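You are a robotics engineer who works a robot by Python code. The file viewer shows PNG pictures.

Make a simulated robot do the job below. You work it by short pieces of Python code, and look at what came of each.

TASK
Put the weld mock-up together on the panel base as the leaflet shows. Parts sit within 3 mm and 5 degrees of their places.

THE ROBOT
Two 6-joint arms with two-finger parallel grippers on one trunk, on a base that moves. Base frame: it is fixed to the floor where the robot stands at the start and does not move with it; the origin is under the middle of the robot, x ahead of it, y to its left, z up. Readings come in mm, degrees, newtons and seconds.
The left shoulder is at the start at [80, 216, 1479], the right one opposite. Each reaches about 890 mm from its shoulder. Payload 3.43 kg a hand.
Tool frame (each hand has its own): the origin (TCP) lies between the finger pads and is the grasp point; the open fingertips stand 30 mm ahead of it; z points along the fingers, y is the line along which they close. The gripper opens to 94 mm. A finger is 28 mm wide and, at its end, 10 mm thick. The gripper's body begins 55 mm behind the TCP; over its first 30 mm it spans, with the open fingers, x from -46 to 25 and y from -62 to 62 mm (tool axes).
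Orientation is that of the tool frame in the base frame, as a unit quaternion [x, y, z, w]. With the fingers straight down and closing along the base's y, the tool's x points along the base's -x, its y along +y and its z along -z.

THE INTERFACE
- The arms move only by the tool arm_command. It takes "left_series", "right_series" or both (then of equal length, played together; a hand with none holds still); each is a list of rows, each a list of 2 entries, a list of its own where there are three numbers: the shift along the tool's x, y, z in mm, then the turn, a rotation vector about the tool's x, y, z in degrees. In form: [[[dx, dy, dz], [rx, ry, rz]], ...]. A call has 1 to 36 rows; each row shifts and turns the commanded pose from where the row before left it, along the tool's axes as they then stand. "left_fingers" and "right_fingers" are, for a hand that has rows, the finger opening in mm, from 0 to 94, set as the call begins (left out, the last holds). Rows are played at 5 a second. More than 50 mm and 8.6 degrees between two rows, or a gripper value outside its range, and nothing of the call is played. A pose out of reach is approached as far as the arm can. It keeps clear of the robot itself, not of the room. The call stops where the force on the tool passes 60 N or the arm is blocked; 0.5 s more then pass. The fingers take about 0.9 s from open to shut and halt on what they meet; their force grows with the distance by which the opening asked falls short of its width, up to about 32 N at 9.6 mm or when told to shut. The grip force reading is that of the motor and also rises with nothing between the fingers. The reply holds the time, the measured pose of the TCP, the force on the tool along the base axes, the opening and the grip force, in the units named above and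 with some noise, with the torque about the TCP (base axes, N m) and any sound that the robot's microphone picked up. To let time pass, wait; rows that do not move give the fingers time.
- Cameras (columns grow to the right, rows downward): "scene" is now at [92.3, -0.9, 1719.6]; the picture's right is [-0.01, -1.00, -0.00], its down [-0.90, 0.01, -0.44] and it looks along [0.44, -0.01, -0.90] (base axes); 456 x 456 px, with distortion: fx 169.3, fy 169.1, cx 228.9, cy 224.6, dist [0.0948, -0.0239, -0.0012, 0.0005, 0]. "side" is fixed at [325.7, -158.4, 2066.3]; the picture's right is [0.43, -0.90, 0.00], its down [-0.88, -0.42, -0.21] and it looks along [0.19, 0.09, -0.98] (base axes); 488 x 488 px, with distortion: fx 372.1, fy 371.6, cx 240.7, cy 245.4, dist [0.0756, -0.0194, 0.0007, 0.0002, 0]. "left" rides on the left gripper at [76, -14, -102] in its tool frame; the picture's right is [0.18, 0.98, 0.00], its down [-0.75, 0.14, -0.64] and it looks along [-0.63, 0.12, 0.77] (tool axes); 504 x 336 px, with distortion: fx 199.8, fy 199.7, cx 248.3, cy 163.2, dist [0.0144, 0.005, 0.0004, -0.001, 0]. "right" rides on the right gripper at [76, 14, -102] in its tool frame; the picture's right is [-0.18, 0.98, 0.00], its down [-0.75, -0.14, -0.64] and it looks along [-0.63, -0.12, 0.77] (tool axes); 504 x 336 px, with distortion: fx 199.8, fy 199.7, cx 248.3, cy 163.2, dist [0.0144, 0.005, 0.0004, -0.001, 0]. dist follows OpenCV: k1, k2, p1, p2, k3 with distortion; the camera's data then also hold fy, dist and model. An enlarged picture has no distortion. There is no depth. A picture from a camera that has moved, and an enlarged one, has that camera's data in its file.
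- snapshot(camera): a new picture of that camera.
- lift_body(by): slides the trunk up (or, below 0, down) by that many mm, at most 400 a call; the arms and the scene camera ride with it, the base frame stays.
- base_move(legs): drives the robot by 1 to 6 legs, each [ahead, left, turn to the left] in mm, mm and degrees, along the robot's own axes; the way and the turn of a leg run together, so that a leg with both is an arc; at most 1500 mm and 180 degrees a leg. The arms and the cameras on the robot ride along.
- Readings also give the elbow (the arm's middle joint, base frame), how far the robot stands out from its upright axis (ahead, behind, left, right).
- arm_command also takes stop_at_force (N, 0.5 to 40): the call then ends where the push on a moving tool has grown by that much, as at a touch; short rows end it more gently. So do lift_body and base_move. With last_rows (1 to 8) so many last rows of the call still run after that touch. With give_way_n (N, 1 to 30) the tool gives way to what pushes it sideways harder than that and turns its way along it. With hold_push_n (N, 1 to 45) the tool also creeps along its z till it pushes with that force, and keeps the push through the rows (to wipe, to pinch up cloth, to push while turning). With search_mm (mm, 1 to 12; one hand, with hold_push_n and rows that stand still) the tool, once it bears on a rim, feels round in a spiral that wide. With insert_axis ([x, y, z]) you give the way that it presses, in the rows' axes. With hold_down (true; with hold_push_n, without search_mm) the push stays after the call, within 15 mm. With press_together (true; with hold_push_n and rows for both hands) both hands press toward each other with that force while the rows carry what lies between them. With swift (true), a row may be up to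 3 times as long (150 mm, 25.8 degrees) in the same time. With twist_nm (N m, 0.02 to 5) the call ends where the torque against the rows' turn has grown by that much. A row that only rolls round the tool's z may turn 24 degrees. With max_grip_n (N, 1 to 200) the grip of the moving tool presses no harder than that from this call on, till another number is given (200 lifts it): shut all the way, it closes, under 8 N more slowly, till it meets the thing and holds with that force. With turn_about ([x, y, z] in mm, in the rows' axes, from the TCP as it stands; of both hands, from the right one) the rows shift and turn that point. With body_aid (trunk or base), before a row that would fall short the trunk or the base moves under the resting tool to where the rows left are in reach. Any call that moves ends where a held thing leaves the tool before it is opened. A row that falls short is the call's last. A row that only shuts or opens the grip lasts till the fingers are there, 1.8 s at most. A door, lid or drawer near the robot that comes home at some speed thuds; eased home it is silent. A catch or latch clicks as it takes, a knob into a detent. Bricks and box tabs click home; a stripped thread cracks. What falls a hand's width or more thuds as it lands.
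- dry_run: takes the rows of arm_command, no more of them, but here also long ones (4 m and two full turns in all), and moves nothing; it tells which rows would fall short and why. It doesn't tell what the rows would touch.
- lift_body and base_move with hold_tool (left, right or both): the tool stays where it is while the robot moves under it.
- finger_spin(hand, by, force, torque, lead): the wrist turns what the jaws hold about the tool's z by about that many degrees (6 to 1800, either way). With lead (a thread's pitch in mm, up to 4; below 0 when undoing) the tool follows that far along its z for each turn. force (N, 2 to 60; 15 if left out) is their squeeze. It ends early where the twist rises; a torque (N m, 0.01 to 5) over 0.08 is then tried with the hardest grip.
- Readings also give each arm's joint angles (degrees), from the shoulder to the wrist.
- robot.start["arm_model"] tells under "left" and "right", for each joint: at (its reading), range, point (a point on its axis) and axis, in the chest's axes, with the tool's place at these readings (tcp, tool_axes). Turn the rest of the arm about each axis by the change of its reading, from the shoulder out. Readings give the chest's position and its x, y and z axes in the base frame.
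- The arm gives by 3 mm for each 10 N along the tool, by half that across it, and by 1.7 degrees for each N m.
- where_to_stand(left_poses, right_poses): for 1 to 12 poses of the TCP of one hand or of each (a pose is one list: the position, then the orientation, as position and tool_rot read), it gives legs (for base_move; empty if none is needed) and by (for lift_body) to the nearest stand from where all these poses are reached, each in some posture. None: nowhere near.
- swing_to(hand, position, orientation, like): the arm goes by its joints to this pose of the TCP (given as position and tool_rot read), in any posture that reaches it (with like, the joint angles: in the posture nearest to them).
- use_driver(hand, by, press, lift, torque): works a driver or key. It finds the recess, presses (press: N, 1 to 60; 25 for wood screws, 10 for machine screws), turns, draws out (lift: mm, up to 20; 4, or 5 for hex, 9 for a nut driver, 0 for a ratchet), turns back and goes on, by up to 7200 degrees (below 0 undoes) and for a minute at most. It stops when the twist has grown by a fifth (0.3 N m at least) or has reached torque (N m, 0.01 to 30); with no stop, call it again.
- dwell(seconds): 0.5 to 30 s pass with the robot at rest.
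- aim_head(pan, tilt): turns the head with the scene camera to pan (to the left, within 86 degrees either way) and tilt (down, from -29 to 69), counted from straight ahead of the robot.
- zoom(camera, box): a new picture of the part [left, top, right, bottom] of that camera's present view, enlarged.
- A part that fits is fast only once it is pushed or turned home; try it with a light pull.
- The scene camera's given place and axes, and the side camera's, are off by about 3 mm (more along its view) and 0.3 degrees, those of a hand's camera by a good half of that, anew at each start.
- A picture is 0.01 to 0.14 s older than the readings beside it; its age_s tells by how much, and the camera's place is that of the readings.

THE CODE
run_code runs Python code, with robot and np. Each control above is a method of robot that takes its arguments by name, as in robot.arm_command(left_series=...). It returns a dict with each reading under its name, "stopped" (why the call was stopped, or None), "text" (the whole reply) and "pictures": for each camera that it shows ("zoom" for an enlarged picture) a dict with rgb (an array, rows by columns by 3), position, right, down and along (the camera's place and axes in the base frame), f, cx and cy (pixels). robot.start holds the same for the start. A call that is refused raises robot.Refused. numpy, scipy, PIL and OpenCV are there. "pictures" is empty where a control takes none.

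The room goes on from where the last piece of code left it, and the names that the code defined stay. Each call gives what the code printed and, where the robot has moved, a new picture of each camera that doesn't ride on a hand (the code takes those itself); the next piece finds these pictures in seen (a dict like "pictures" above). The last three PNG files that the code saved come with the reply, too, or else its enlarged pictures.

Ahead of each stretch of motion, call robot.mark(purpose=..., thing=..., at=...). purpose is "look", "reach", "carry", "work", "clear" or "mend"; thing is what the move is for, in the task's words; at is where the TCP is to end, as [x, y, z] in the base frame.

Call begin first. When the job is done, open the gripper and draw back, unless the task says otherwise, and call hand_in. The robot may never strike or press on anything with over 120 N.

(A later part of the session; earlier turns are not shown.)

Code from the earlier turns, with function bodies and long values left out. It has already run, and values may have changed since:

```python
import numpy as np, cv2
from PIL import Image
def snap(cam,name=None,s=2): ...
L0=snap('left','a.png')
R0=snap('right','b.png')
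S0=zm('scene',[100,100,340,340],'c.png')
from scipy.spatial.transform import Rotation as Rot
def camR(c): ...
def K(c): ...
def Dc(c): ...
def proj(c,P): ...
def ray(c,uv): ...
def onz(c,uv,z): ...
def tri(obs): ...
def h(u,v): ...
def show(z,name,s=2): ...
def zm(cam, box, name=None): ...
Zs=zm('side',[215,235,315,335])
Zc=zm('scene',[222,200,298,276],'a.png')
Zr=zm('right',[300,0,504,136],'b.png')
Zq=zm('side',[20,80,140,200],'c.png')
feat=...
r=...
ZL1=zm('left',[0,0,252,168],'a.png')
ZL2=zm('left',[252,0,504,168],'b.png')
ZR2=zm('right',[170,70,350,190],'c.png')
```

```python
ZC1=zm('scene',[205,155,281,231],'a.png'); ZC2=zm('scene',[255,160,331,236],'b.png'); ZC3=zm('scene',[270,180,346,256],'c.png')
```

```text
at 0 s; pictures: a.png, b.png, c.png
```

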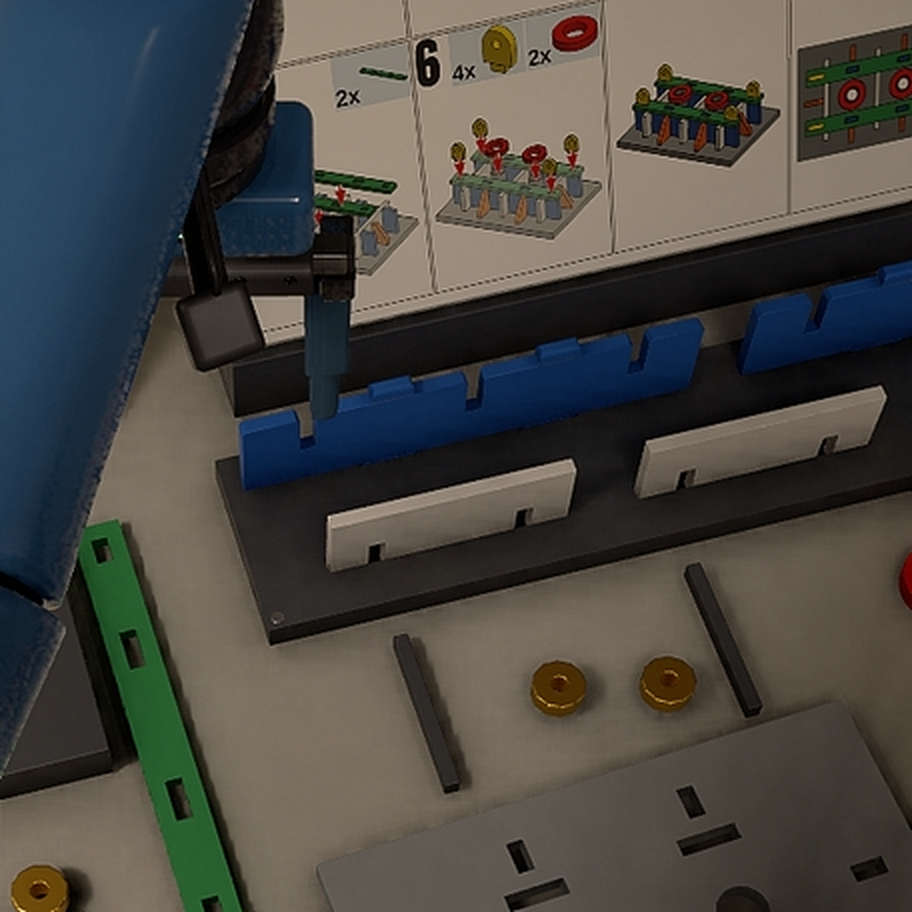

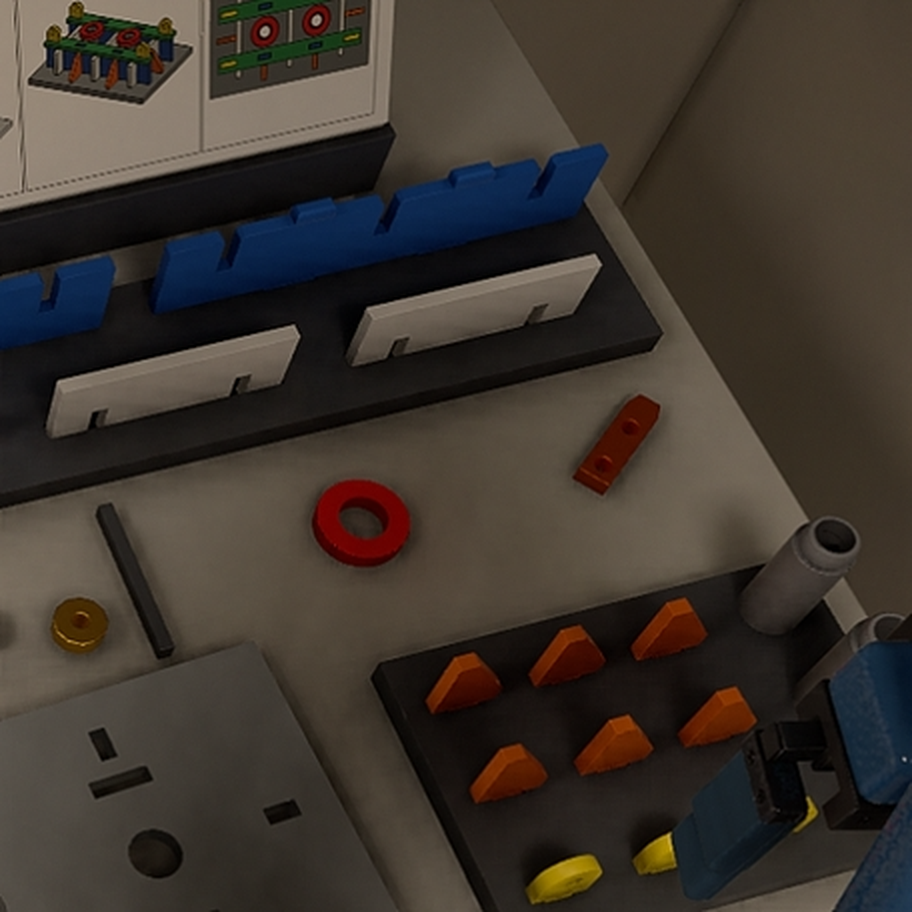

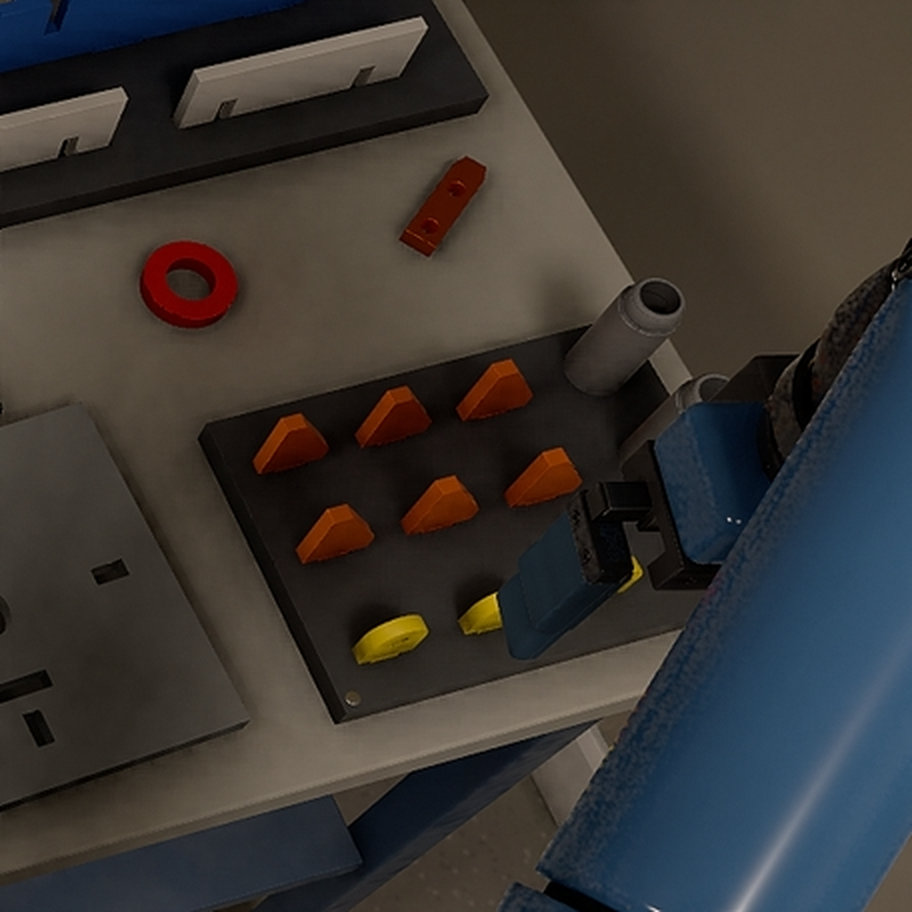

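```python
from scipy.optimize import least_squares
SA=zm('side',[210,175,410,375]);SB=zm('side',[310,245,410,345]);SC=zm('side',[90,140,270,320]);SD=zm('side',[232,165,322,255]);SE=zm('side',[318,175,408,265])
for z in [SA,SB,SC,SD,SE,Zs,Zq]: z['cam']='side'
for z in [Zc,ZC1,ZC2,ZC3,S0]: z['cam']='scene'
for z in [ZL1,ZL2,L0]: z['cam']='left'
for z in [Zr,ZR2,R0]: z['cam']='right'
OBS={}
def add(name,*a):
    for z,u,v in a: OBS.setdefault(name,[]).append((z,h(u,v)))
add('holeL',(Zs,349,510),(Zc,367.5,432.5),(Zr,811,320))
add('holeR',(Zs,611,543),(Zc,542,375),(Zr,471,468))
add('cNR',(Zs,863,845),(Zc,806,481),(Zr,96,361))
add('cNL',(Zs,41,739),(Zc,248,673))
add('cFL',(Zs,107,220),(Zc,117,330))
add('cFR',(Zs,910,320),(Zc,639,165))
add('sNL_NL',(Zs,289,635),(Zc,373,527),(Zr,901,130))
add('sNL_FR',(Zs,381,620),(Zc,429,490),(Zr,757,228))
add('sFR_FR',(Zs,669,421),(Zc,534,288),(Zr,431,598))
add('sFR_NL',(Zs,578,436),(Zc,481,322),(Zr,531,539))
add('screw1',(SD,78,592),(ZL1,884,294),(ZC1,277,618))
add('screw2',(SB,90,790),(ZR2,629,99),(ZC3,352,698))
add('nut1',(Zs,552,121),(ZL1,522,111),(ZC1,559,683))
add('nut2',(Zs,699,184),(ZL1,366,87),(ZC1,668,679))
add('nut3',(SC,388,197),(ZL2,540,469),(S0,304,417))
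add('w1FL',(SD,203,493),(ZL1,807,400),(ZC1,326,514))
add('w1FR',(SD,614,567),(ZL1,503,422),(ZC1,573,459))
add('w2FL',(SD,742,591),(ZL1,413,430),(ZC1,646,441))
add('w2FR',(SE,238,556),(ZL1,127,452),(ZC2,296,325))
add('w3FL',(SE,367,581),(ZC2,365,309))
add('w3FR',(SE,787,656),(ZC2,596,254))
add('g1NR',(SC,668,662),(Zc,51,401))
add('g2NL',(Zq,723,870),(ZL2,990,281))
add('g2FL',(Zq,743,817),(ZL2,943,339))
add('rackNL',(SD,60,604),(ZL1,900,279),(ZC1,270,631))
add('rack2NL',(SB,65,803),(ZR2,641,72),(ZC3,338,713))
CAMS=['side','scene','left','right']
SIG={'side':(3,3,5,.3,.3,.3),'scene':(3,3,5,.3,.3,.3),'left':(1.3,1.3,2,.17,.17,.17),'right':(1.3,1.3,2,.17,.17,.17)}
CORR={k:np.zeros(6) for k in CAMS}
def fixc(z,corr=None):
    d=(corr or CORR)[z['cam']]
    R=camR(z); c=dict(z)
    c['position']=z['position']+R.T@d[:3]
    R2=Rot.from_rotvec(np.radians(d[3:])).as_matrix().T@R
    c['right'],c['down'],c['along']=R2
    return c
def BA(flat=[]):
    names=list(OBS); P0=np.array([tri([(fixc(z),uv) for z,uv in OBS[n]])[0] for n in names])
    def res(x):
        corr={k:x[6*i:6*i+6] for i,k in enumerate(CAMS)}; P=x[24:].reshape(-1,3); out=[]
        cache={}
        for n,p in zip(names,P):
            for z,uv in OBS[n]:
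                if id(z) not in cache: cache[id(z)]=fixc(z,corr)
                out+=list((proj(cache[id(z)],p)-uv)/0.6)
        for k in CAMS: out+=list(corr[k]/np.array(SIG[k]))
        for grp in flat:
            zz=np.array([P[names.index(n),2] for n in grp]); out+=list((zz-zz.mean())/0.1)
        return np.array(out)
    s=least_squares(res,np.r_[np.concatenate([CORR[k] for k in CAMS]),P0.ravel()],loss='soft_l1')
    cov=np.linalg.inv(s.jac.T@s.jac); sd=np.sqrt(np.diag(cov))
    for i,k in enumerate(CAMS): CORR[k]=s.x[6*i:6*i+6]; print(k,CORR[k],sd[6*i:6*i+6])
    P=dict(zip(names,s.x[24:].reshape(-1,3)))
    for i,n in enumerate(names): print(n,P[n],sd[24+3*i:27+3*i],[round(float(np.linalg.norm(proj(fixc(z),P[n])-uv)),1) for z,uv in OBS[n]])
    return P
PT=BA([['holeL','holeR','cNR','cNL','cFL','cFR','sNL_NL','sNL_FR','sFR_FR','sFR_NL'],['w1FL','w1FR','w2FL','w2FR','w3FL','w3FR'],['nut1','nut2','nut3'],['g1NR','g2NL','g2FL']])
d=lambda a,b: np.linalg.norm(PT[a]-PT[b])
print(d('holeL','holeR'),d('cNL','cNR'),d('cFL','cFR'),d('cNL','cFL'),d('cNR','cFR'),d('w1FL','w1FR'),d('w2FL','w2FR'),d('w3FL','w3FR'))
```

```text
side [-0.43  0.24  0.17 -0.25  0.   -0.08] [2.64 2.83 3.26 0.15 0.13 0.12]
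scene [ 0.5   0.79  1.63 -0.32 -0.24 -0.08] [2.38 2.69 2.78 0.17 0.14 0.12]
left [-0.48  1.03  1.98 -0.2  -0.09 -0.08] [1.22 1.56 2.7  0.26 0.13 0.11]
right [ 0.12 -0.75 -2.96  0.09  0.08 -0.01] [1.2  1.37 2.77 0.17 0.18 0.13]
holeL [ 452.1  -134.33  816.68] [2.23 1.24 3.13] [0.2, 0.1, 0.3]
holeR [ 480.83 -219.78  816.69] [2.3  1.19 3.13] [0.3, 0.4, 0.5]
cNR [ 425.66 -338.18  816.69] [2.19 1.28 3.13] [0.4, 0.1, 0.3]
cNL [336.75 -73.35 816.68] [2.06 1.39 3.13] [0.6, 0.9]
cFL [506.76 -15.15 816.69] [2.39 1.51 3.13] [0.5, 1.1]
cFR [ 596.2  -281.13  816.68] [2.62 1.31 3.13] [0.1, 0.2]
sNL_NL [ 405.19 -133.96  816.68] [2.15 1.25 3.13] [0.5, 0.4, 0.4]
sNL_FR [ 423.16 -160.51  816.68] [2.17 1.22 3.13] [0.5, 0.7, 0.1]
sFR_FR [ 527.66 -220.76  816.67] [2.43 1.22 3.13] [0.6, 0.4, 0.4]
sFR_NL [ 509.65 -193.85  816.69] [2.38 1.22 3.13] [0.7, 0.4, 0.6]
screw1 [645.47   2.38 819.66] [2.77 1.52 3.81] [0.2, 0.6, 0.4]
screw2 [ 434.41 -386.46  820.27] [2.26 1.38 3.4 ] [0.1, 0.2, 0.2]
nut1 [ 605.91 -139.73  817.82] [2.59 1.27 3.23] [0.1, 0.3, 0.5]
nut2 [ 608.29 -195.2   817.81] [2.62 1.28 3.23] [0.6, 0.4, 0.3]
nut3 [670.64 317.97 817.81] [3.03 2.9  3.23] [0.7, 0.3, 15.9]
w1FL [681.9  -23.15 857.35] [2.75 1.45 3.11] [0.7, 0.4, 1.2]
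w1FR [ 715.53 -149.13  857.36] [2.85 1.31 3.11] [0.5, 0.3, 0.3]
w2FL [ 726.1  -187.79  857.36] [2.88 1.31 3.11] [0.3, 0.3, 0.2]
w2FR [ 760.34 -313.49  857.35] [3.01 1.48 3.11] [0.1, 0.2, 0.6]
w3FL [ 770.23 -352.12  857.35] [3.07 1.57 3.11] [0.4, 0.9]
w3FR [ 804.4  -477.57  857.36] [3.23 1.89 3.11] [0.2, 0.4]
g1NR [475.04  16.26 805.25] [2.42 1.54 3.58] [0.5, 0.3]
g2NL [556.66 466.27 805.26] [2.81 3.34 3.58] [0.3, 0.4]
g2FL [581.81 470.19 805.24] [2.88 3.38 3.58] [0.2, 0.2]
rackNL [640.76   6.79 813.77] [2.81 1.56 4.03] [0.4, 1.4, 0.4]
rack2NL [ 429.5  -381.78  813.8 ] [2.36 1.4  3.68] [3.0, 1.0, 0.5]
90.15264688068899 279.354501746625 280.61199870239847 179.6886992126205 179.8304820867967 130.39528578502984 130.28709946979808 130.02569727321634
at 0 s; pictures: 030_zoom.png, 031_zoom.png, 032_zoom.png
```

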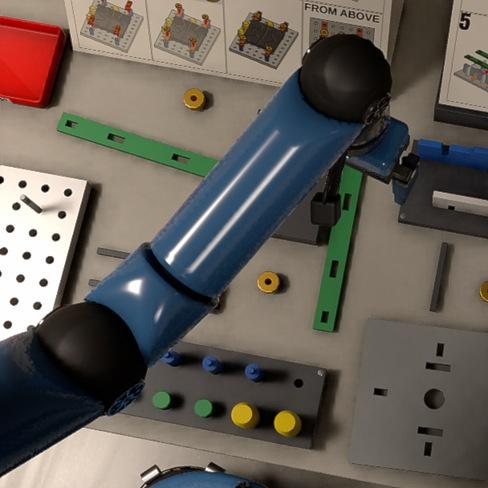

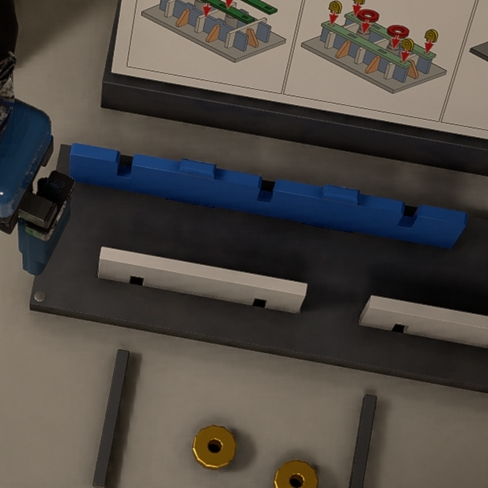

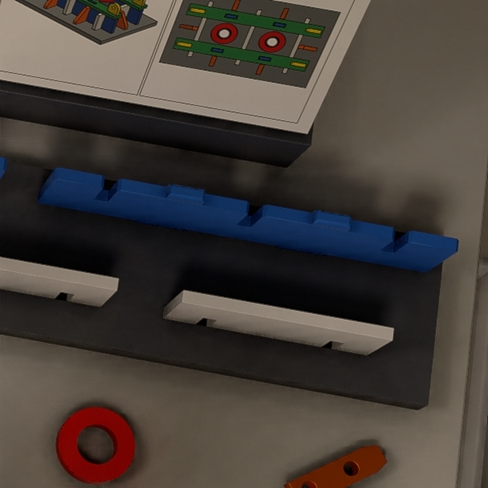

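```python
def Rz(a): return Rot.from_euler('z',a,degrees=True).as_matrix()
def rect(z,O,U,V,ur,vr,s=4,grid=10,lab=2,gain=1.0):
    """picture on plane O+u U+v V ; u to the right, v up"""
    c=fixc(z); O,U,V=map(lambda a:np.asarray(a,float),(O,U,V))
    us=ur[0]+(np.arange(int((ur[1]-ur[0])*s))+.5)/s; vs=vr[1]-(np.arange(int((vr[1]-vr[0])*s))+.5)/s
    P=O+us[None,:,None]*U+vs[:,None,None]*V
    uv=proj(c,P).astype(np.float32)
    im=cv2.remap(z['rgb'],uv[...,0],uv[...,1],cv2.INTER_CUBIC)
    if gain!=1: im=np.clip(255*(im/255.)**(1/gain),0,255).astype(np.uint8)
    if grid:
        ov=im.copy()
        for u in np.arange(np.ceil(ur[0]/grid),ur[1]/grid)*grid:
            x=int(round((u-ur[0])*s-.5)); cv2.line(ov,(x,0),(x,im.shape[0]),(0,255,255),1)
        for v in np.arange(np.ceil(vr[0]/grid),vr[1]/grid)*grid:
            y=int(round((vr[1]-v)*s-.5)); cv2.line(ov,(0,y),(im.shape[1],y),(0,255,255),1)
        im=cv2.addWeighted(im,.8,ov,.2,0)
        for u in np.arange(np.ceil(ur[0]/grid/lab),ur[1]/grid/lab)*grid*lab:
            cv2.putText(im,'%g'%u,(int((u-ur[0])*s)+2,11),0,.38,(255,255,0),1,cv2.LINE_AA)
        for v in np.arange(np.ceil(vr[0]/grid/lab),vr[1]/grid/lab)*grid*lab:
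            cv2.putText(im,'%g'%v,(1,int((vr[1]-v)*s)-2),0,.38,(255,255,0),1,cv2.LINE_AA)
    return im
def save(im,name): Image.fromarray(im).save(name)
def vst(*ims):
    w=max(i.shape[1] for i in ims); return np.vstack([np.pad(i,((0,3),(0,w-i.shape[1]),(0,0))) for i in ims])
def hst(*ims):
    w=max(i.shape[0] for i in ims); return np.hstack([np.pad(i,((0,w-i.shape[0]),(0,3),(0,0))) for i in ims])
BO=(PT['holeL']+PT['holeR'])/2; BA_=18.65
ex,ey,ez=Rz(BA_).T
save(rect(Zs,BO,-ey,ex,(-145,145),(-95,95),s=4,gain=1.3),'a.png')
RA=15.1; rx,ry,_=Rz(RA).T
RO=np.array([*PT['w1FL'][:2],0])
def toR(p): q=Rz(RA).T@(np.asarray(p)-RO); return np.array([-q[1],q[0],p[2]])
for nm,obs in {'b1 top NL':[(SD,140,312),(ZL1,895,521),(ZC1,241,434)],'b1 top FL':[(SD,144,286),(ZL1,896,534),(ZC1,239,421)],'b1 top FR':[(SD,934,425),(ZL1,364,569),(ZC1,699,317)],
 'b1 bot NR':[(SD,902,496),(ZC1,692,390)],'b1 bot NL':[(SD,140,358),(ZL1,901,466),(ZC1,247,490)],'b2 top FL':[(SE,113,335),(ZC2,168,238)],'b2 top FR':[(SE,915,477),(ZC2,602,143)],'b2 bot NL':[(SE,78,405),(ZC2,157,312),(ZL1,357,505)],'b2 bot NR':[(SE,850,545),(ZC2,572,218)],
 'w1 bot NL':[(SD,197,554),(ZL1,817,346),(ZC1,331,572)],'w1 bot NR':[(SD,598,626),(ZC1,572,513),(ZL1,537,367)],
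 'rack NR top':[(SE,857,809),(ZC2,663,333)],'rack NR bot':[(SE,836,820),(ZC2,654,349)],'rack NL bot':[(SD,61,620),(ZC1,273,645),(ZL1,898,269)],
 'base NL bot':[(Zs,41,739),(Zc,251,679)],
 }.items():
    p,e=tri([(fixc(z),h(u,v)) for z,u,v in obs]); print(nm,toR(p),e)
save(vst(rect(ZC1,RO-8*rx,-ry,ez,(-40,240),(795,875),gain=1.4),rect(ZL1,RO-8*rx,-ry,ez,(-40,240),(795,875),gain=1.4)),'b.png')
```

```text
b1 top NL [-30.37  51.09 870.74] [1.7, 1.4, 0.7]
b1 top FL [-29.95  58.76 871.05] [0.6, 0.5, 0.1]
b1 top FR [219.22  59.01 870.62] [0.3, 0.3, 0.6]
b1 bot NR [221.58  52.57 816.87] [1.1, 1.1]
b1 bot NL [-29.11  53.02 818.29] [0.2, 0.5, 0.5]
b2 top FL [249.46  57.43 875.31] [0.4, 0.4]
b2 top FR [499.29  59.99 868.77] [0.1, 0.1]
b2 bot NL [252.44  52.98 818.59] [0.5, 0.9, 0.6]
b2 bot NR [501.16  53.48 815.72] [0.5, 0.5]
w1 bot NL [  0.49  -7.79 816.52] [0.4, 0.4, 0.4]
w1 bot NR [131.72  -7.47 816.14] [0.3, 1.8, 1.5]
rack NR top [511.7  -32.79 817.2 ] [0.0, 0.0]
rack NR bot [509.59 -34.99 807.  ] [0.3, 0.3]
rack NL bot [-38.78 -33.97 803.16] [0.1, 0.4, 0.4]
base NL bot [ -41.02 -346.59  807.5 ] [0.9, 0.9]
at 0 s; pictures: a.png, b.png
```

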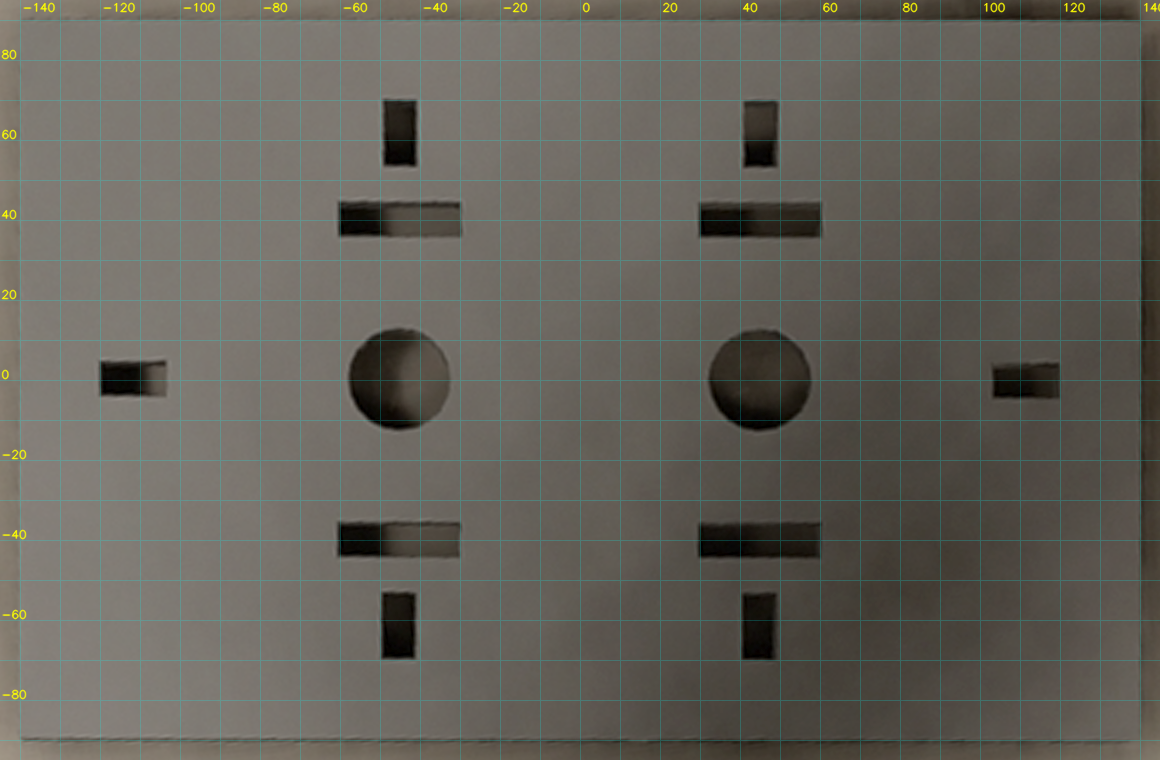

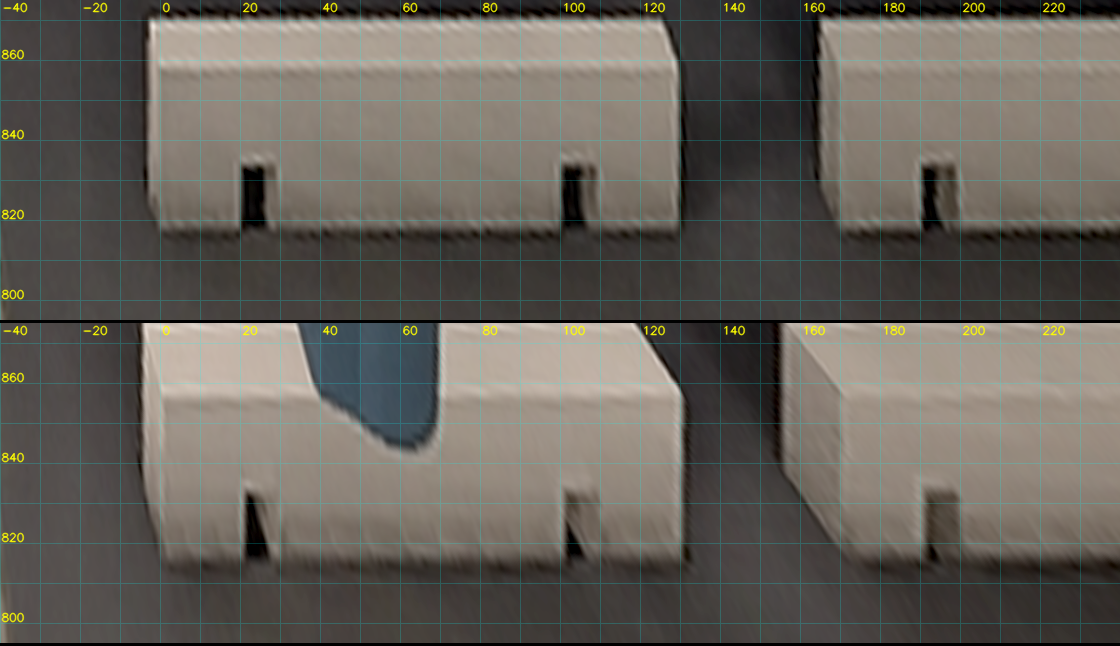

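```python
save(vst(rect(ZC1,RO+51.5*rx,-ry,ez,(-40,240),(800,895),gain=1.7),rect(ZL1,RO+51.5*rx,-ry,ez,(-40,240),(800,895),gain=1.7),rect(ZC2,RO+51.5*rx,-ry,ez,(230,510),(800,895),gain=1.7)),'a.png')
for nm,obs in {
 'gus near1 top (rightmost corner near)':[(SB,208,582),(ZR2,676,404),(ZC3,347,522)],
 'gus near1 top L far':[(SB,174,553),(ZR2,716,413),(ZC3,326,508)],
 'gus near1 top R far':[(SB,204,557),(ZR2,682,425),(ZC3,344,503)],
 'gus near1 botL near':[(SB,141,583),(ZR2,683,313),(ZC3,305,564)],
 'gus near1 botR near':[(SB,247,603),(ZR2,581,353),(ZC3,373,542)],
 'gus far1 botL near':[(SB,162,441),(ZR2,728,433),(ZC3,261,474)],
 'gus far3 botL near':[(SB,483,499),(ZR2,437,538),(ZC3,463,420)],
 'gus far3 top L far':[(SB,527,465),(ZR2,444,636),(ZC3,496,362)],
 'gus near3 botL near':[(SB,466,645),(ZR2,370,438),(ZC3,512,507)],
 'lug1 botL near':[(SB,127,752),(ZR2,612,165),(ZC3,360,665)],
 'pipe far top':[(SB,790,499),(ZC3,658,297)],
 'pipe near top':[(SB,772,669),(ZR2,156,655)],
 'ring1':[(SB,253,118),(ZC3,188,278),(ZR2,763,636)],
 'ring2':[(Zq,680,360),(S0,129,374)],
 }.items():
    p,e=tri([(fixc(z),h(u,v)) for z,u,v in obs]); print(nm,p,toR(p),e)
save(rect(SB,RO+[0,0,817],-ry,rx,(260,560),(-330,-60),s=3.5,gain=1.5),'b.png')
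```

```text
gus near1 top (rightmost corner near) [ 508.32 -385.05  859.53] [ 304.19 -261.86  859.53] [2.6, 1.4, 1.8]
gus near1 top L far [ 512.21 -373.26  862.96] [ 293.82 -255.04  862.96] [0.1, 0.4, 0.4]
gus near1 top R far [ 515.5  -382.78  861.61] [ 303.87 -254.34  861.61] [0.2, 0.3, 0.3]
gus near1 botL near [ 503.77 -375.36  820.61] [ 293.65 -263.73  820.61] [1.0, 0.7, 1.0]
gus near1 botR near [ 512.75 -408.86  822.68] [ 328.34 -263.79  822.68] [1.1, 2.5, 1.6]
gus far1 botL near [ 551.48 -362.42  821.69] [ 293.58 -214.3   821.69] [0.1, 0.4, 0.4]
gus far3 botL near [ 580.85 -467.74  820.7 ] [ 402.92 -213.38  820.7 ] [0.4, 1.2, 0.8]
gus far3 top L far [ 588.59 -466.73  863.4 ] [ 403.96 -205.65  863.4 ] [0.5, 1.6, 1.8]
gus near3 botL near [ 532.83 -481.52  820.43] [ 403.71 -263.33  820.43] [0.5, 1.0, 0.9]
lug1 botL near [ 451.02 -392.62  821.65] [ 296.58 -319.16  821.65] [0.2, 0.3, 0.4]
pipe far top [ 610.2  -539.8   887.89] [ 480.14 -203.81  887.89] [0.2, 0.2]
pipe near top [ 558.6  -554.61  882.79] [ 480.99 -257.49  882.79] [1.3, 1.3]
ring1 [ 672.4  -348.38  806.47] [311.53 -93.89 806.47] [0.9, 2.6, 2.7]
ring2 [803.42 675.06 675.89] [-642.44  299.21  675.89] [7.2, 7.2]
at 0 s; pictures: a.png, b.png
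```

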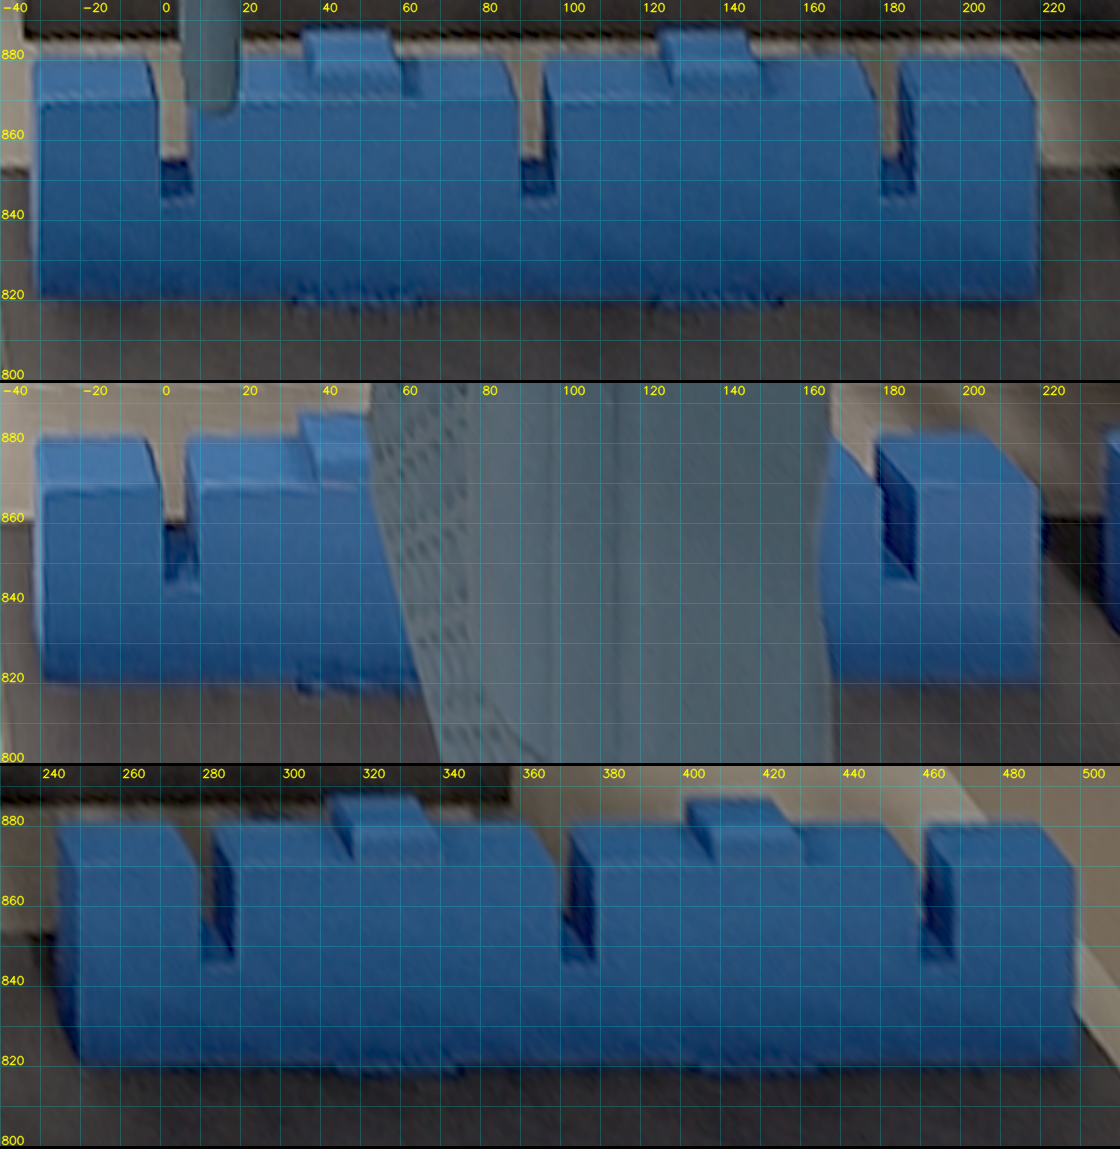

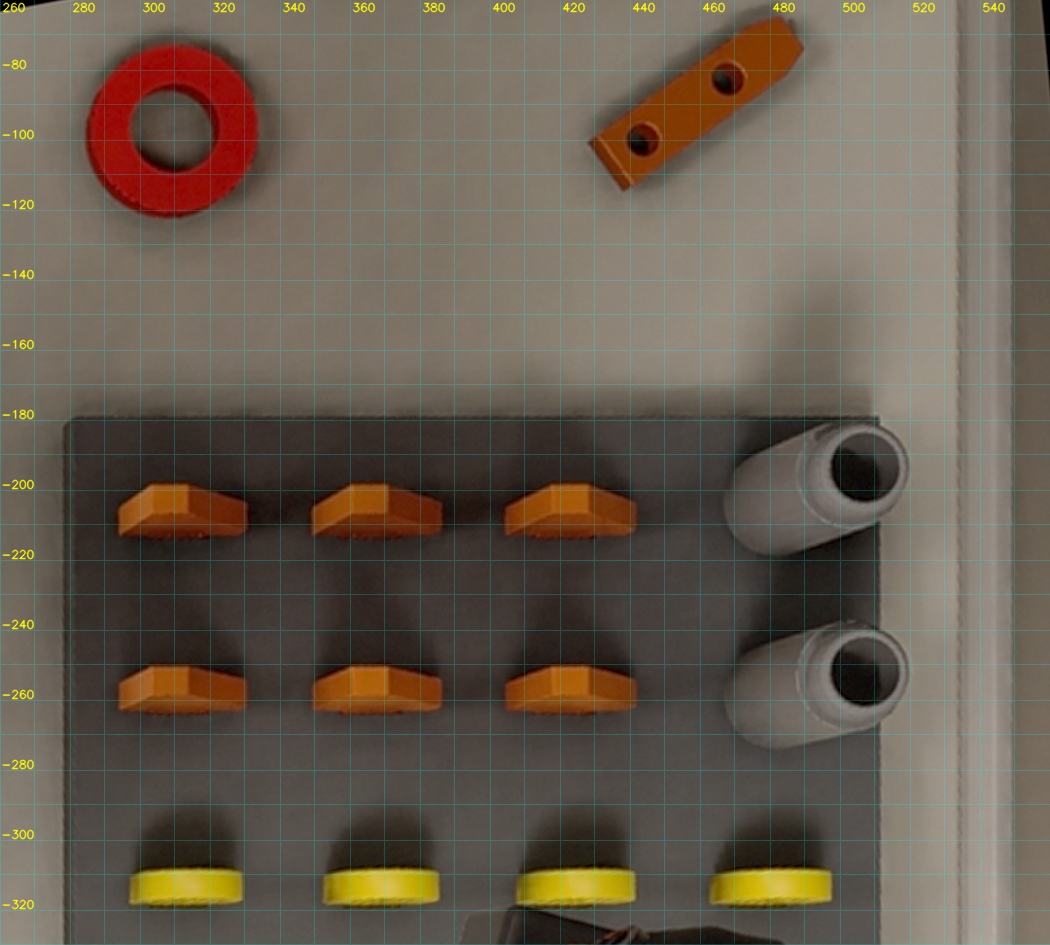

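```python
SR=zm('side',[60,280,268,488],'a.png'); SR['cam']='side'
SW=zm('side',[260,280,468,488],'b.png'); SW['cam']='side'
SCf=zm('scene',[0,100,228,328],'c.png'); SCf['cam']='scene'
```

```text
at 0 s; pictures: a.png, b.png, c.png
```

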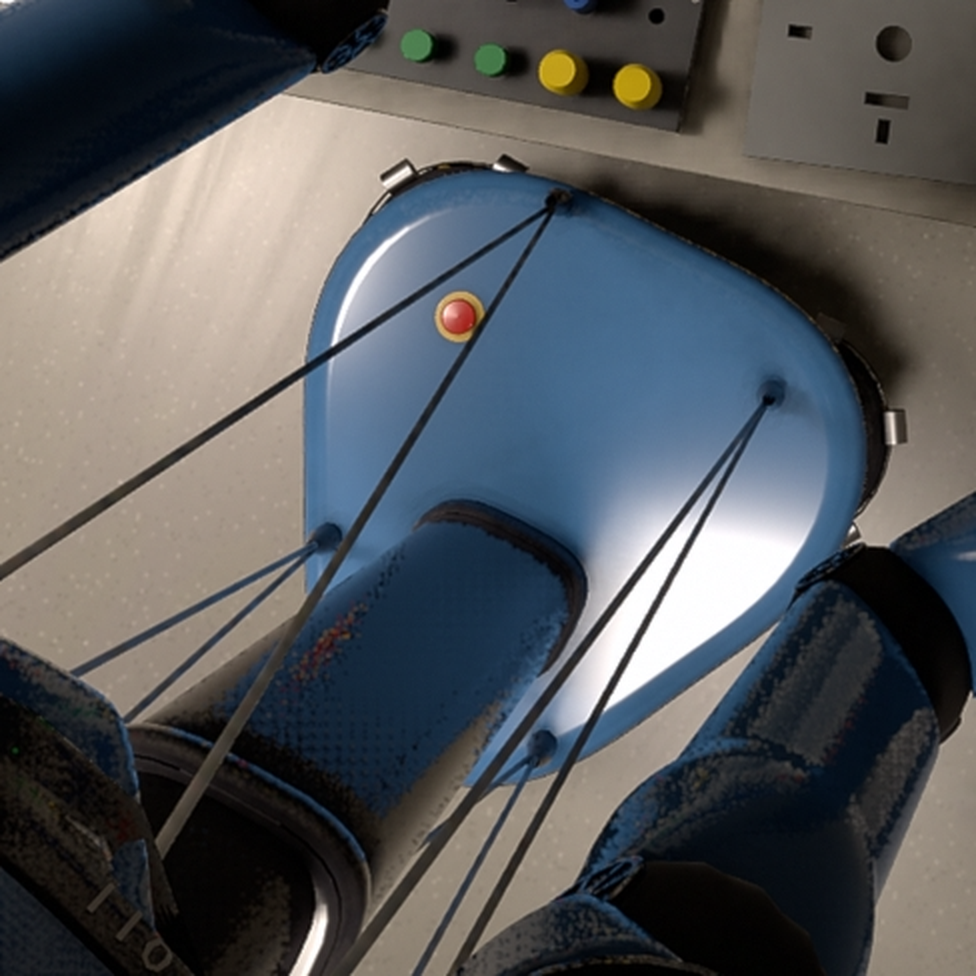

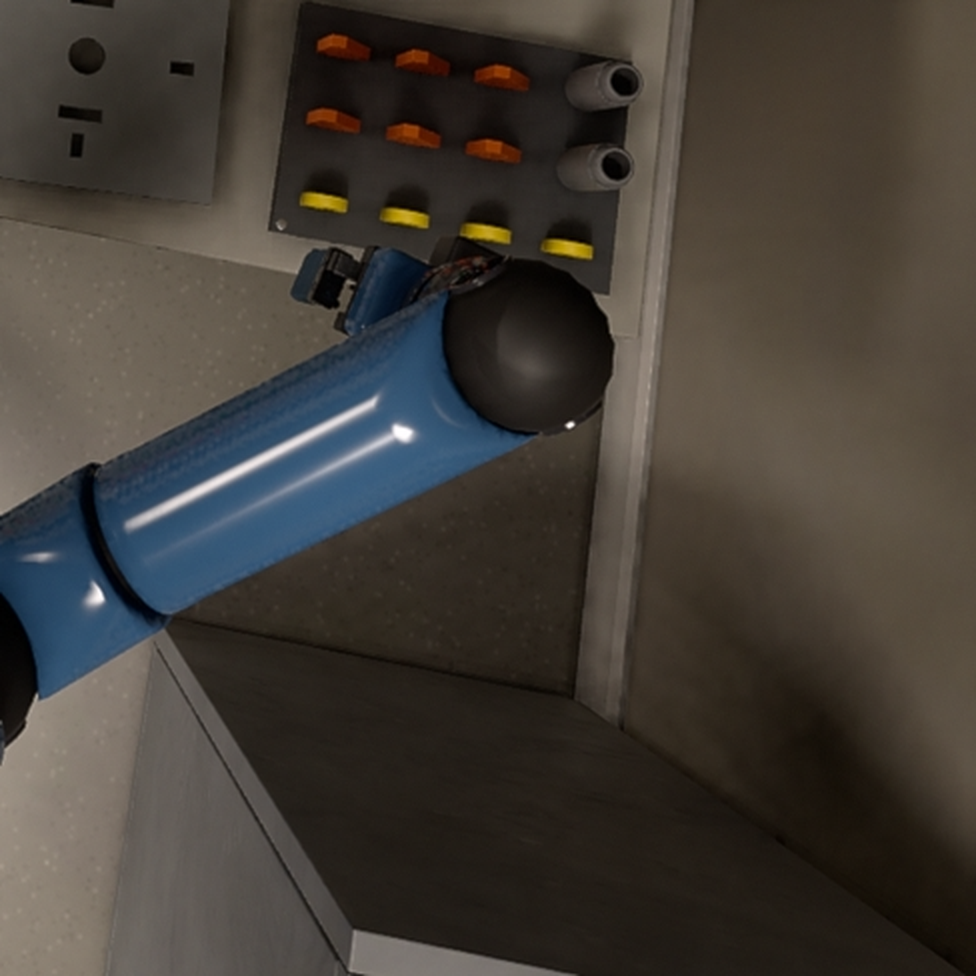

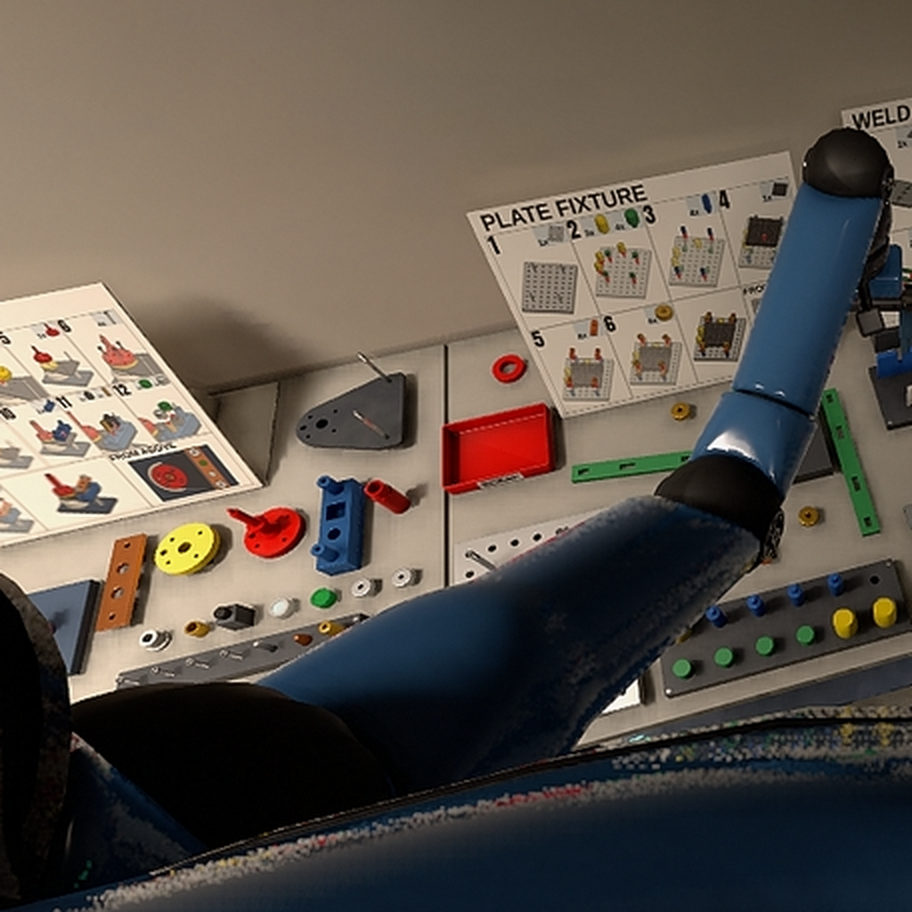

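```python
def pz(z,u,v,zz): return onz(fixc(z),h(u,v),zz)
def fromR(u,v,z): return RO+v*rx-u*ry+np.array([0,0,z])
print('origin',toR(np.zeros(3)))
for nm,a in {'cab floor corner':(SW,160,620,0),'cab floor wall':(SW,573,696,0),'wall foot':(SW,600,440,0),'table edge1':(SW,0,217,807),'table edge2':(SW,638,337,807),'table edge3':(SR,290,96,807),
 'base front':(SR,700,250,200),'base FL':(SR,400,165,100),'base FR':(SR,905,425,100),'col foot':(SR,520,515,330),'rod L':(SR,556,200,280),'rod R':(SR,772,395,280),
 'ring2':(Zq,680,360,817),'ring2 sc':(SCf,509,366,817),'ring1':(SB,253,118,817),'tray FL':(Zq,413,505,840),'tray FR':(Zq,740,560,840),'leaf1 BL':(Zq,776,630,810),
 'g2NL':(Zq,723,870,813),'g2 s1':(ZL2,931,309,813),'g2 s4':(ZL2,456,283,813),'g1 s1':(SC,650,633,813),'g1 s4':(ZL2,89,426,813),'grey NR':(ZL2,155,124,820),'grey FR':(ZL2,143,499,820),
 }.items(): p=pz(*a); print(nm,p,toR(p))
c=fixc(SW); 
# cabinet height: corner above floor corner
p0=pz(SW,160,620,0)
for zz in range(700,1500,100): print(zz,pz(SW,353,930,zz)-p0)
ZA=zm('side',[250,85,420,205]);ZA['cam']='side'
ZB=zm('side',[90,60,250,220],'a.png');ZB['cam']='side'
for nm,obs in {'leaf2 TL':[(ZA,42*2+.5,96*2+.5),(S0,470,112)],'leaf2 TR':[(ZA,470*2+.5,166*2+.5),(S0,773,57)],'leaf2 BR':[(SE,616,268),(ZC2,389,124)],'foot BR bot':[(SE,575,334),(ZC2,374,192)],'leaf1 BL':[(Zq,776,630),(ZL2,848,506),(SCf,564,419)]}.items():
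    p,e=tri([(fixc(z),h(u,v)) for z,u,v in obs]); print(nm,p,toR(p),e)
```

```text
origin [-199.99 -652.33    0.  ]
cab floor corner [  65.   -583.91    0.  ] [ 380.7  -741.68    0.  ]
cab floor wall [  188.01 -1013.34     0.  ] [ 827.35 -734.79    0.  ]
wall foot [ 445.32 -944.5     0.  ] [ 827.91 -468.43    0.  ]
table edge1 [ 355.68 -212.28  807.  ] [  97.62 -364.23  807.  ]
table edge2 [ 472.12 -636.37  807.  ] [ 537.4  -362.28  807.  ]
table edge3 [234.47 233.46 807.  ] [-364.3  -365.14  807.  ]
base front [237.08 -34.48 200.  ] [-104.93 -432.41  200.  ]
base FL [170.52 308.11 100.  ] [-453.04 -407.43  100.  ]
base FR [ 165.41 -305.23  100.  ] [ 137.79 -572.14  100.  ]
col foot [-43.3   -0.83 330.  ] [-210.46 -694.35  330.  ]
rod L [221.93 110.13 280.  ] [-248.5  -409.37  280.  ]
rod R [ 149.12 -164.08  280.  ] [  -2.72 -551.1   280.  ]
ring2 [755.39 597.97 817.  ] [-580.52  232.76  817.  ]
ring2 sc [755.43 598.94 817.  ] [-581.45  233.04  817.  ]
ring1 [ 669.18 -347.66  817.  ] [309.99 -96.82 817.  ]
tray FL [637.2  653.53 840.  ] [-664.95  133.12  840.  ]
tray FR [676.5  513.02 840.  ] [-519.06  134.46  840.  ]
leaf1 BL [663.02 498.54 810.  ] [-508.59  117.67  810.  ]
g2NL [555.27 462.15 813.  ] [-501.53    4.16  813.  ]
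g2 s1 [570.82 443.26 813.  ] [-479.24   14.26  813.  ]
g2 s4 [599.52 232.19 813.  ] [-267.98  -13.02  813.  ]
g1 s1 [486.24  33.84 813.  ] [-105.99 -174.06  813.  ]
g1 s4 [692.38  93.18 813.  ] [-109.58   40.43  813.  ]
grey NR [567.32  85.6  820.  ] [-134.84  -82.29  820.  ]
grey FR [722.42 128.69 820.  ] [-136.03   78.68  820.  ]
700 [-36.63 -57.65 700.  ]
800 [-14.89 -22.26 800.  ]
900 [  6.85  13.13 900.  ]
1000 [  28.59   48.52 1000.  ]
1100 [  50.33   83.91 1100.  ]
1200 [  72.06  119.3  1200.  ]
1300 [  93.8   154.69 1300.  ]
1400 [ 115.54  190.08 1400.  ]
leaf2 TL [ 912.2    36.44 1132.38] [   2.46  237.87 1132.38] [20.3, 20.3]
leaf2 TR [ 988.51 -359.76 1160.56] [ 404.86  208.34 1160.56] [31.7, 31.7]
leaf2 BR [ 901.13 -385.52  851.  ] [406.97 117.26 851.  ] [0.2, 0.2]
foot BR bot [ 898.13 -391.51  800.12] [411.97 112.8  800.12] [0.5, 0.5]
leaf1 BL [664.02 499.91 806.62] [-509.65  119.    806.62] [0.4, 0.4, 0.6]
at 0 s; pictures: a.png
```

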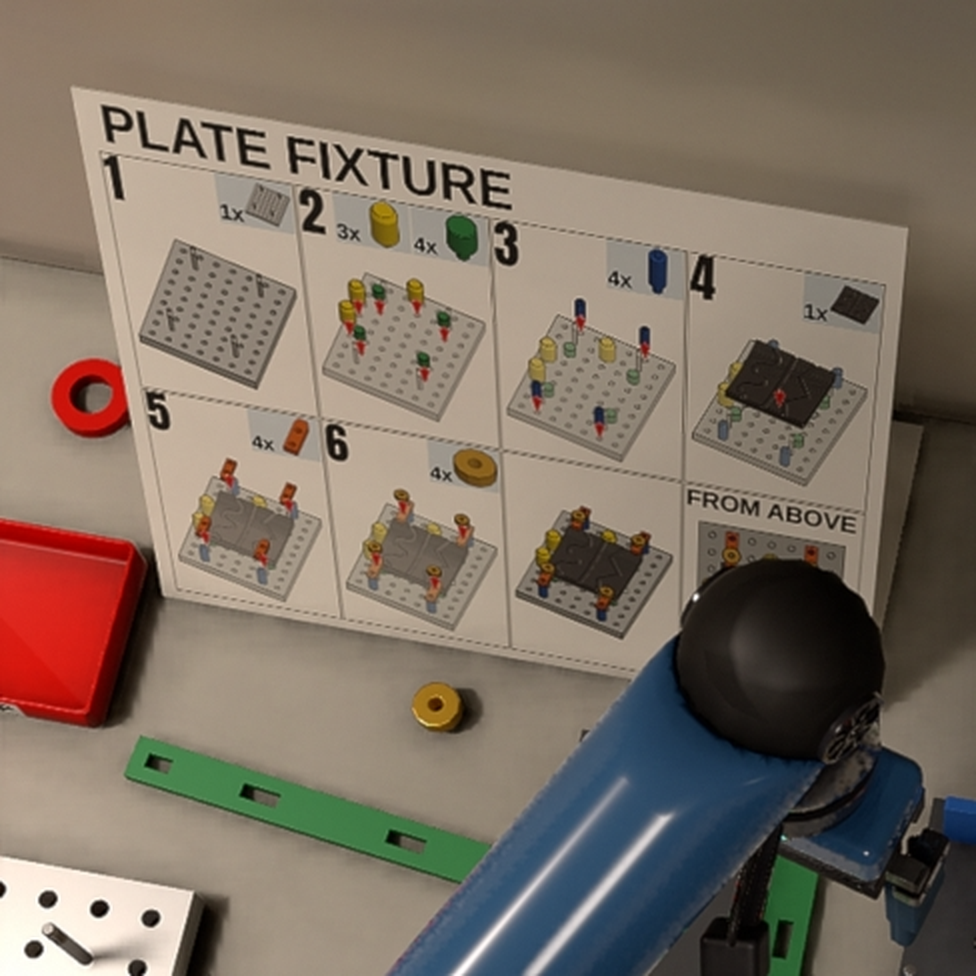

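```python
c=fixc(SR)
def plane(a,b):
    n=np.cross(ray(c,h(*a)),ray(c,h(*b))); return n/np.linalg.norm(n), n@c['position']/np.linalg.norm(n)
M=np.diag([1,-1,1.])
for nm,(l,r_) in {'outer':(((548,208),(0,575)),((768,402),(470,950))),'inner':(((550,212),(160,850)),((765,402),(365,950)))}.items():
    n1,d1=plane(*l); n2,d2=plane(*r_); n2=M@n2
    print(nm,[np.linalg.solve(np.array([n1,n2,[0,0,1]]),[d1,d2,zz]).round(0) for zz in (300,500,700,800,1000,1200)])
k=456/976
for nm,obs in {'leaf2 TL':[(ZA,42*2+.5,96*2+.5),(S0,470*k*2,112*k*2)],'leaf2 TR':[(ZA,470*2+.5,166*2+.5),(S0,773*k*2,57*k*2)],'leaf1 TL':[(ZB,72,87),(SCf,467,212)],'leaf1 TR':[(ZB,907,228),(SCf,790,152)],'apron top':[(Zc,886,558),(ZR2,262,0)],'apron bot':[(ZC3,362,865),(ZR2,303,82)],'leg foot':[(Zc,778,750),(R0,446,96)]}.items():
    p,e=tri([(fixc(z),h(u,v)) for z,u,v in obs]); print(nm,p,toR(p),e)
OBS['nut3']=OBS['nut3'][:2]
def Rdown(phi,lean=None):
    a=np.radians(phi+RA); x=np.array([np.cos(a),np.sin(a),0]); z=np.array([0,0,-1.]); return np.stack([x,np.cross(z,x),z],1)
def pose(u,v,z,phi): return list(map(float,fromR(u,v,z)))+list(map(float,Rot.from_matrix(Rdown(phi)).as_quat()))
print(toR(BO))
RP=[pose(374,55,865,270),pose(94,55,865,270),pose(374,55,940,270),pose(92,-288,862,273),pose(480,-259,890,180),pose(312,-314,855,270),pose(478,-314,855,270),pose(47,-186,950,363),pose(-20,-255,860,93),pose(140,-310,860,183),pose(203,-241,950,273)]
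LP=[pose(-108,-67,838,180),pose(-374,1,838,97),pose(92,-288,900,93),pose(92,-208,940,93)]
print(robot.where_to_stand(left_poses=LP,right_poses=RP)['text'])
```

```text
outer [array([124., 162., 300.]), array([ 92., 159., 500.]), array([ 59., 155., 700.]), array([ 42., 153., 800.]), array([   9.,  149., 1000.]), array([ -24.,  145., 1200.])]
inner [array([-30., 127., 300.]), array([-118.,  105.,  500.]), array([-206.,   83.,  700.]), array([-250.,   73.,  800.]), array([-338.,   51., 1000.]), array([-426.,   29., 1200.])]
leaf2 TL [ 930.1    59.7  1119.53] [ -15.33  261.22 1119.53] [0.3, 0.3]
leaf2 TR [1046.72 -343.85 1111.95] [ 404.67  268.68 1111.95] [0.3, 0.3]
leaf1 TL [ 806.68  536.37 1072.21] [-507.69  266.22 1072.21] [0.5, 0.5]
leaf1 TR [ 917.79  133.92 1068.1 ] [ -90.19  268.66 1068.1 ] [0.6, 0.6]
apron top [ 516.1  -558.76  368.18] [ 473.93 -299.6   368.18] [19.6, 19.6]
apron bot [ 493.06 -534.31  456.1 ] [ 444.33 -315.48  456.1 ] [31.1, 31.1]
leg foot [ 487.74 -576.47   10.89] [ 483.64 -331.6    10.89] [3.1, 3.1]
[  92.48 -248.09  816.68]
legs: None
by: None
at 0 s; pictures: scene, side
```

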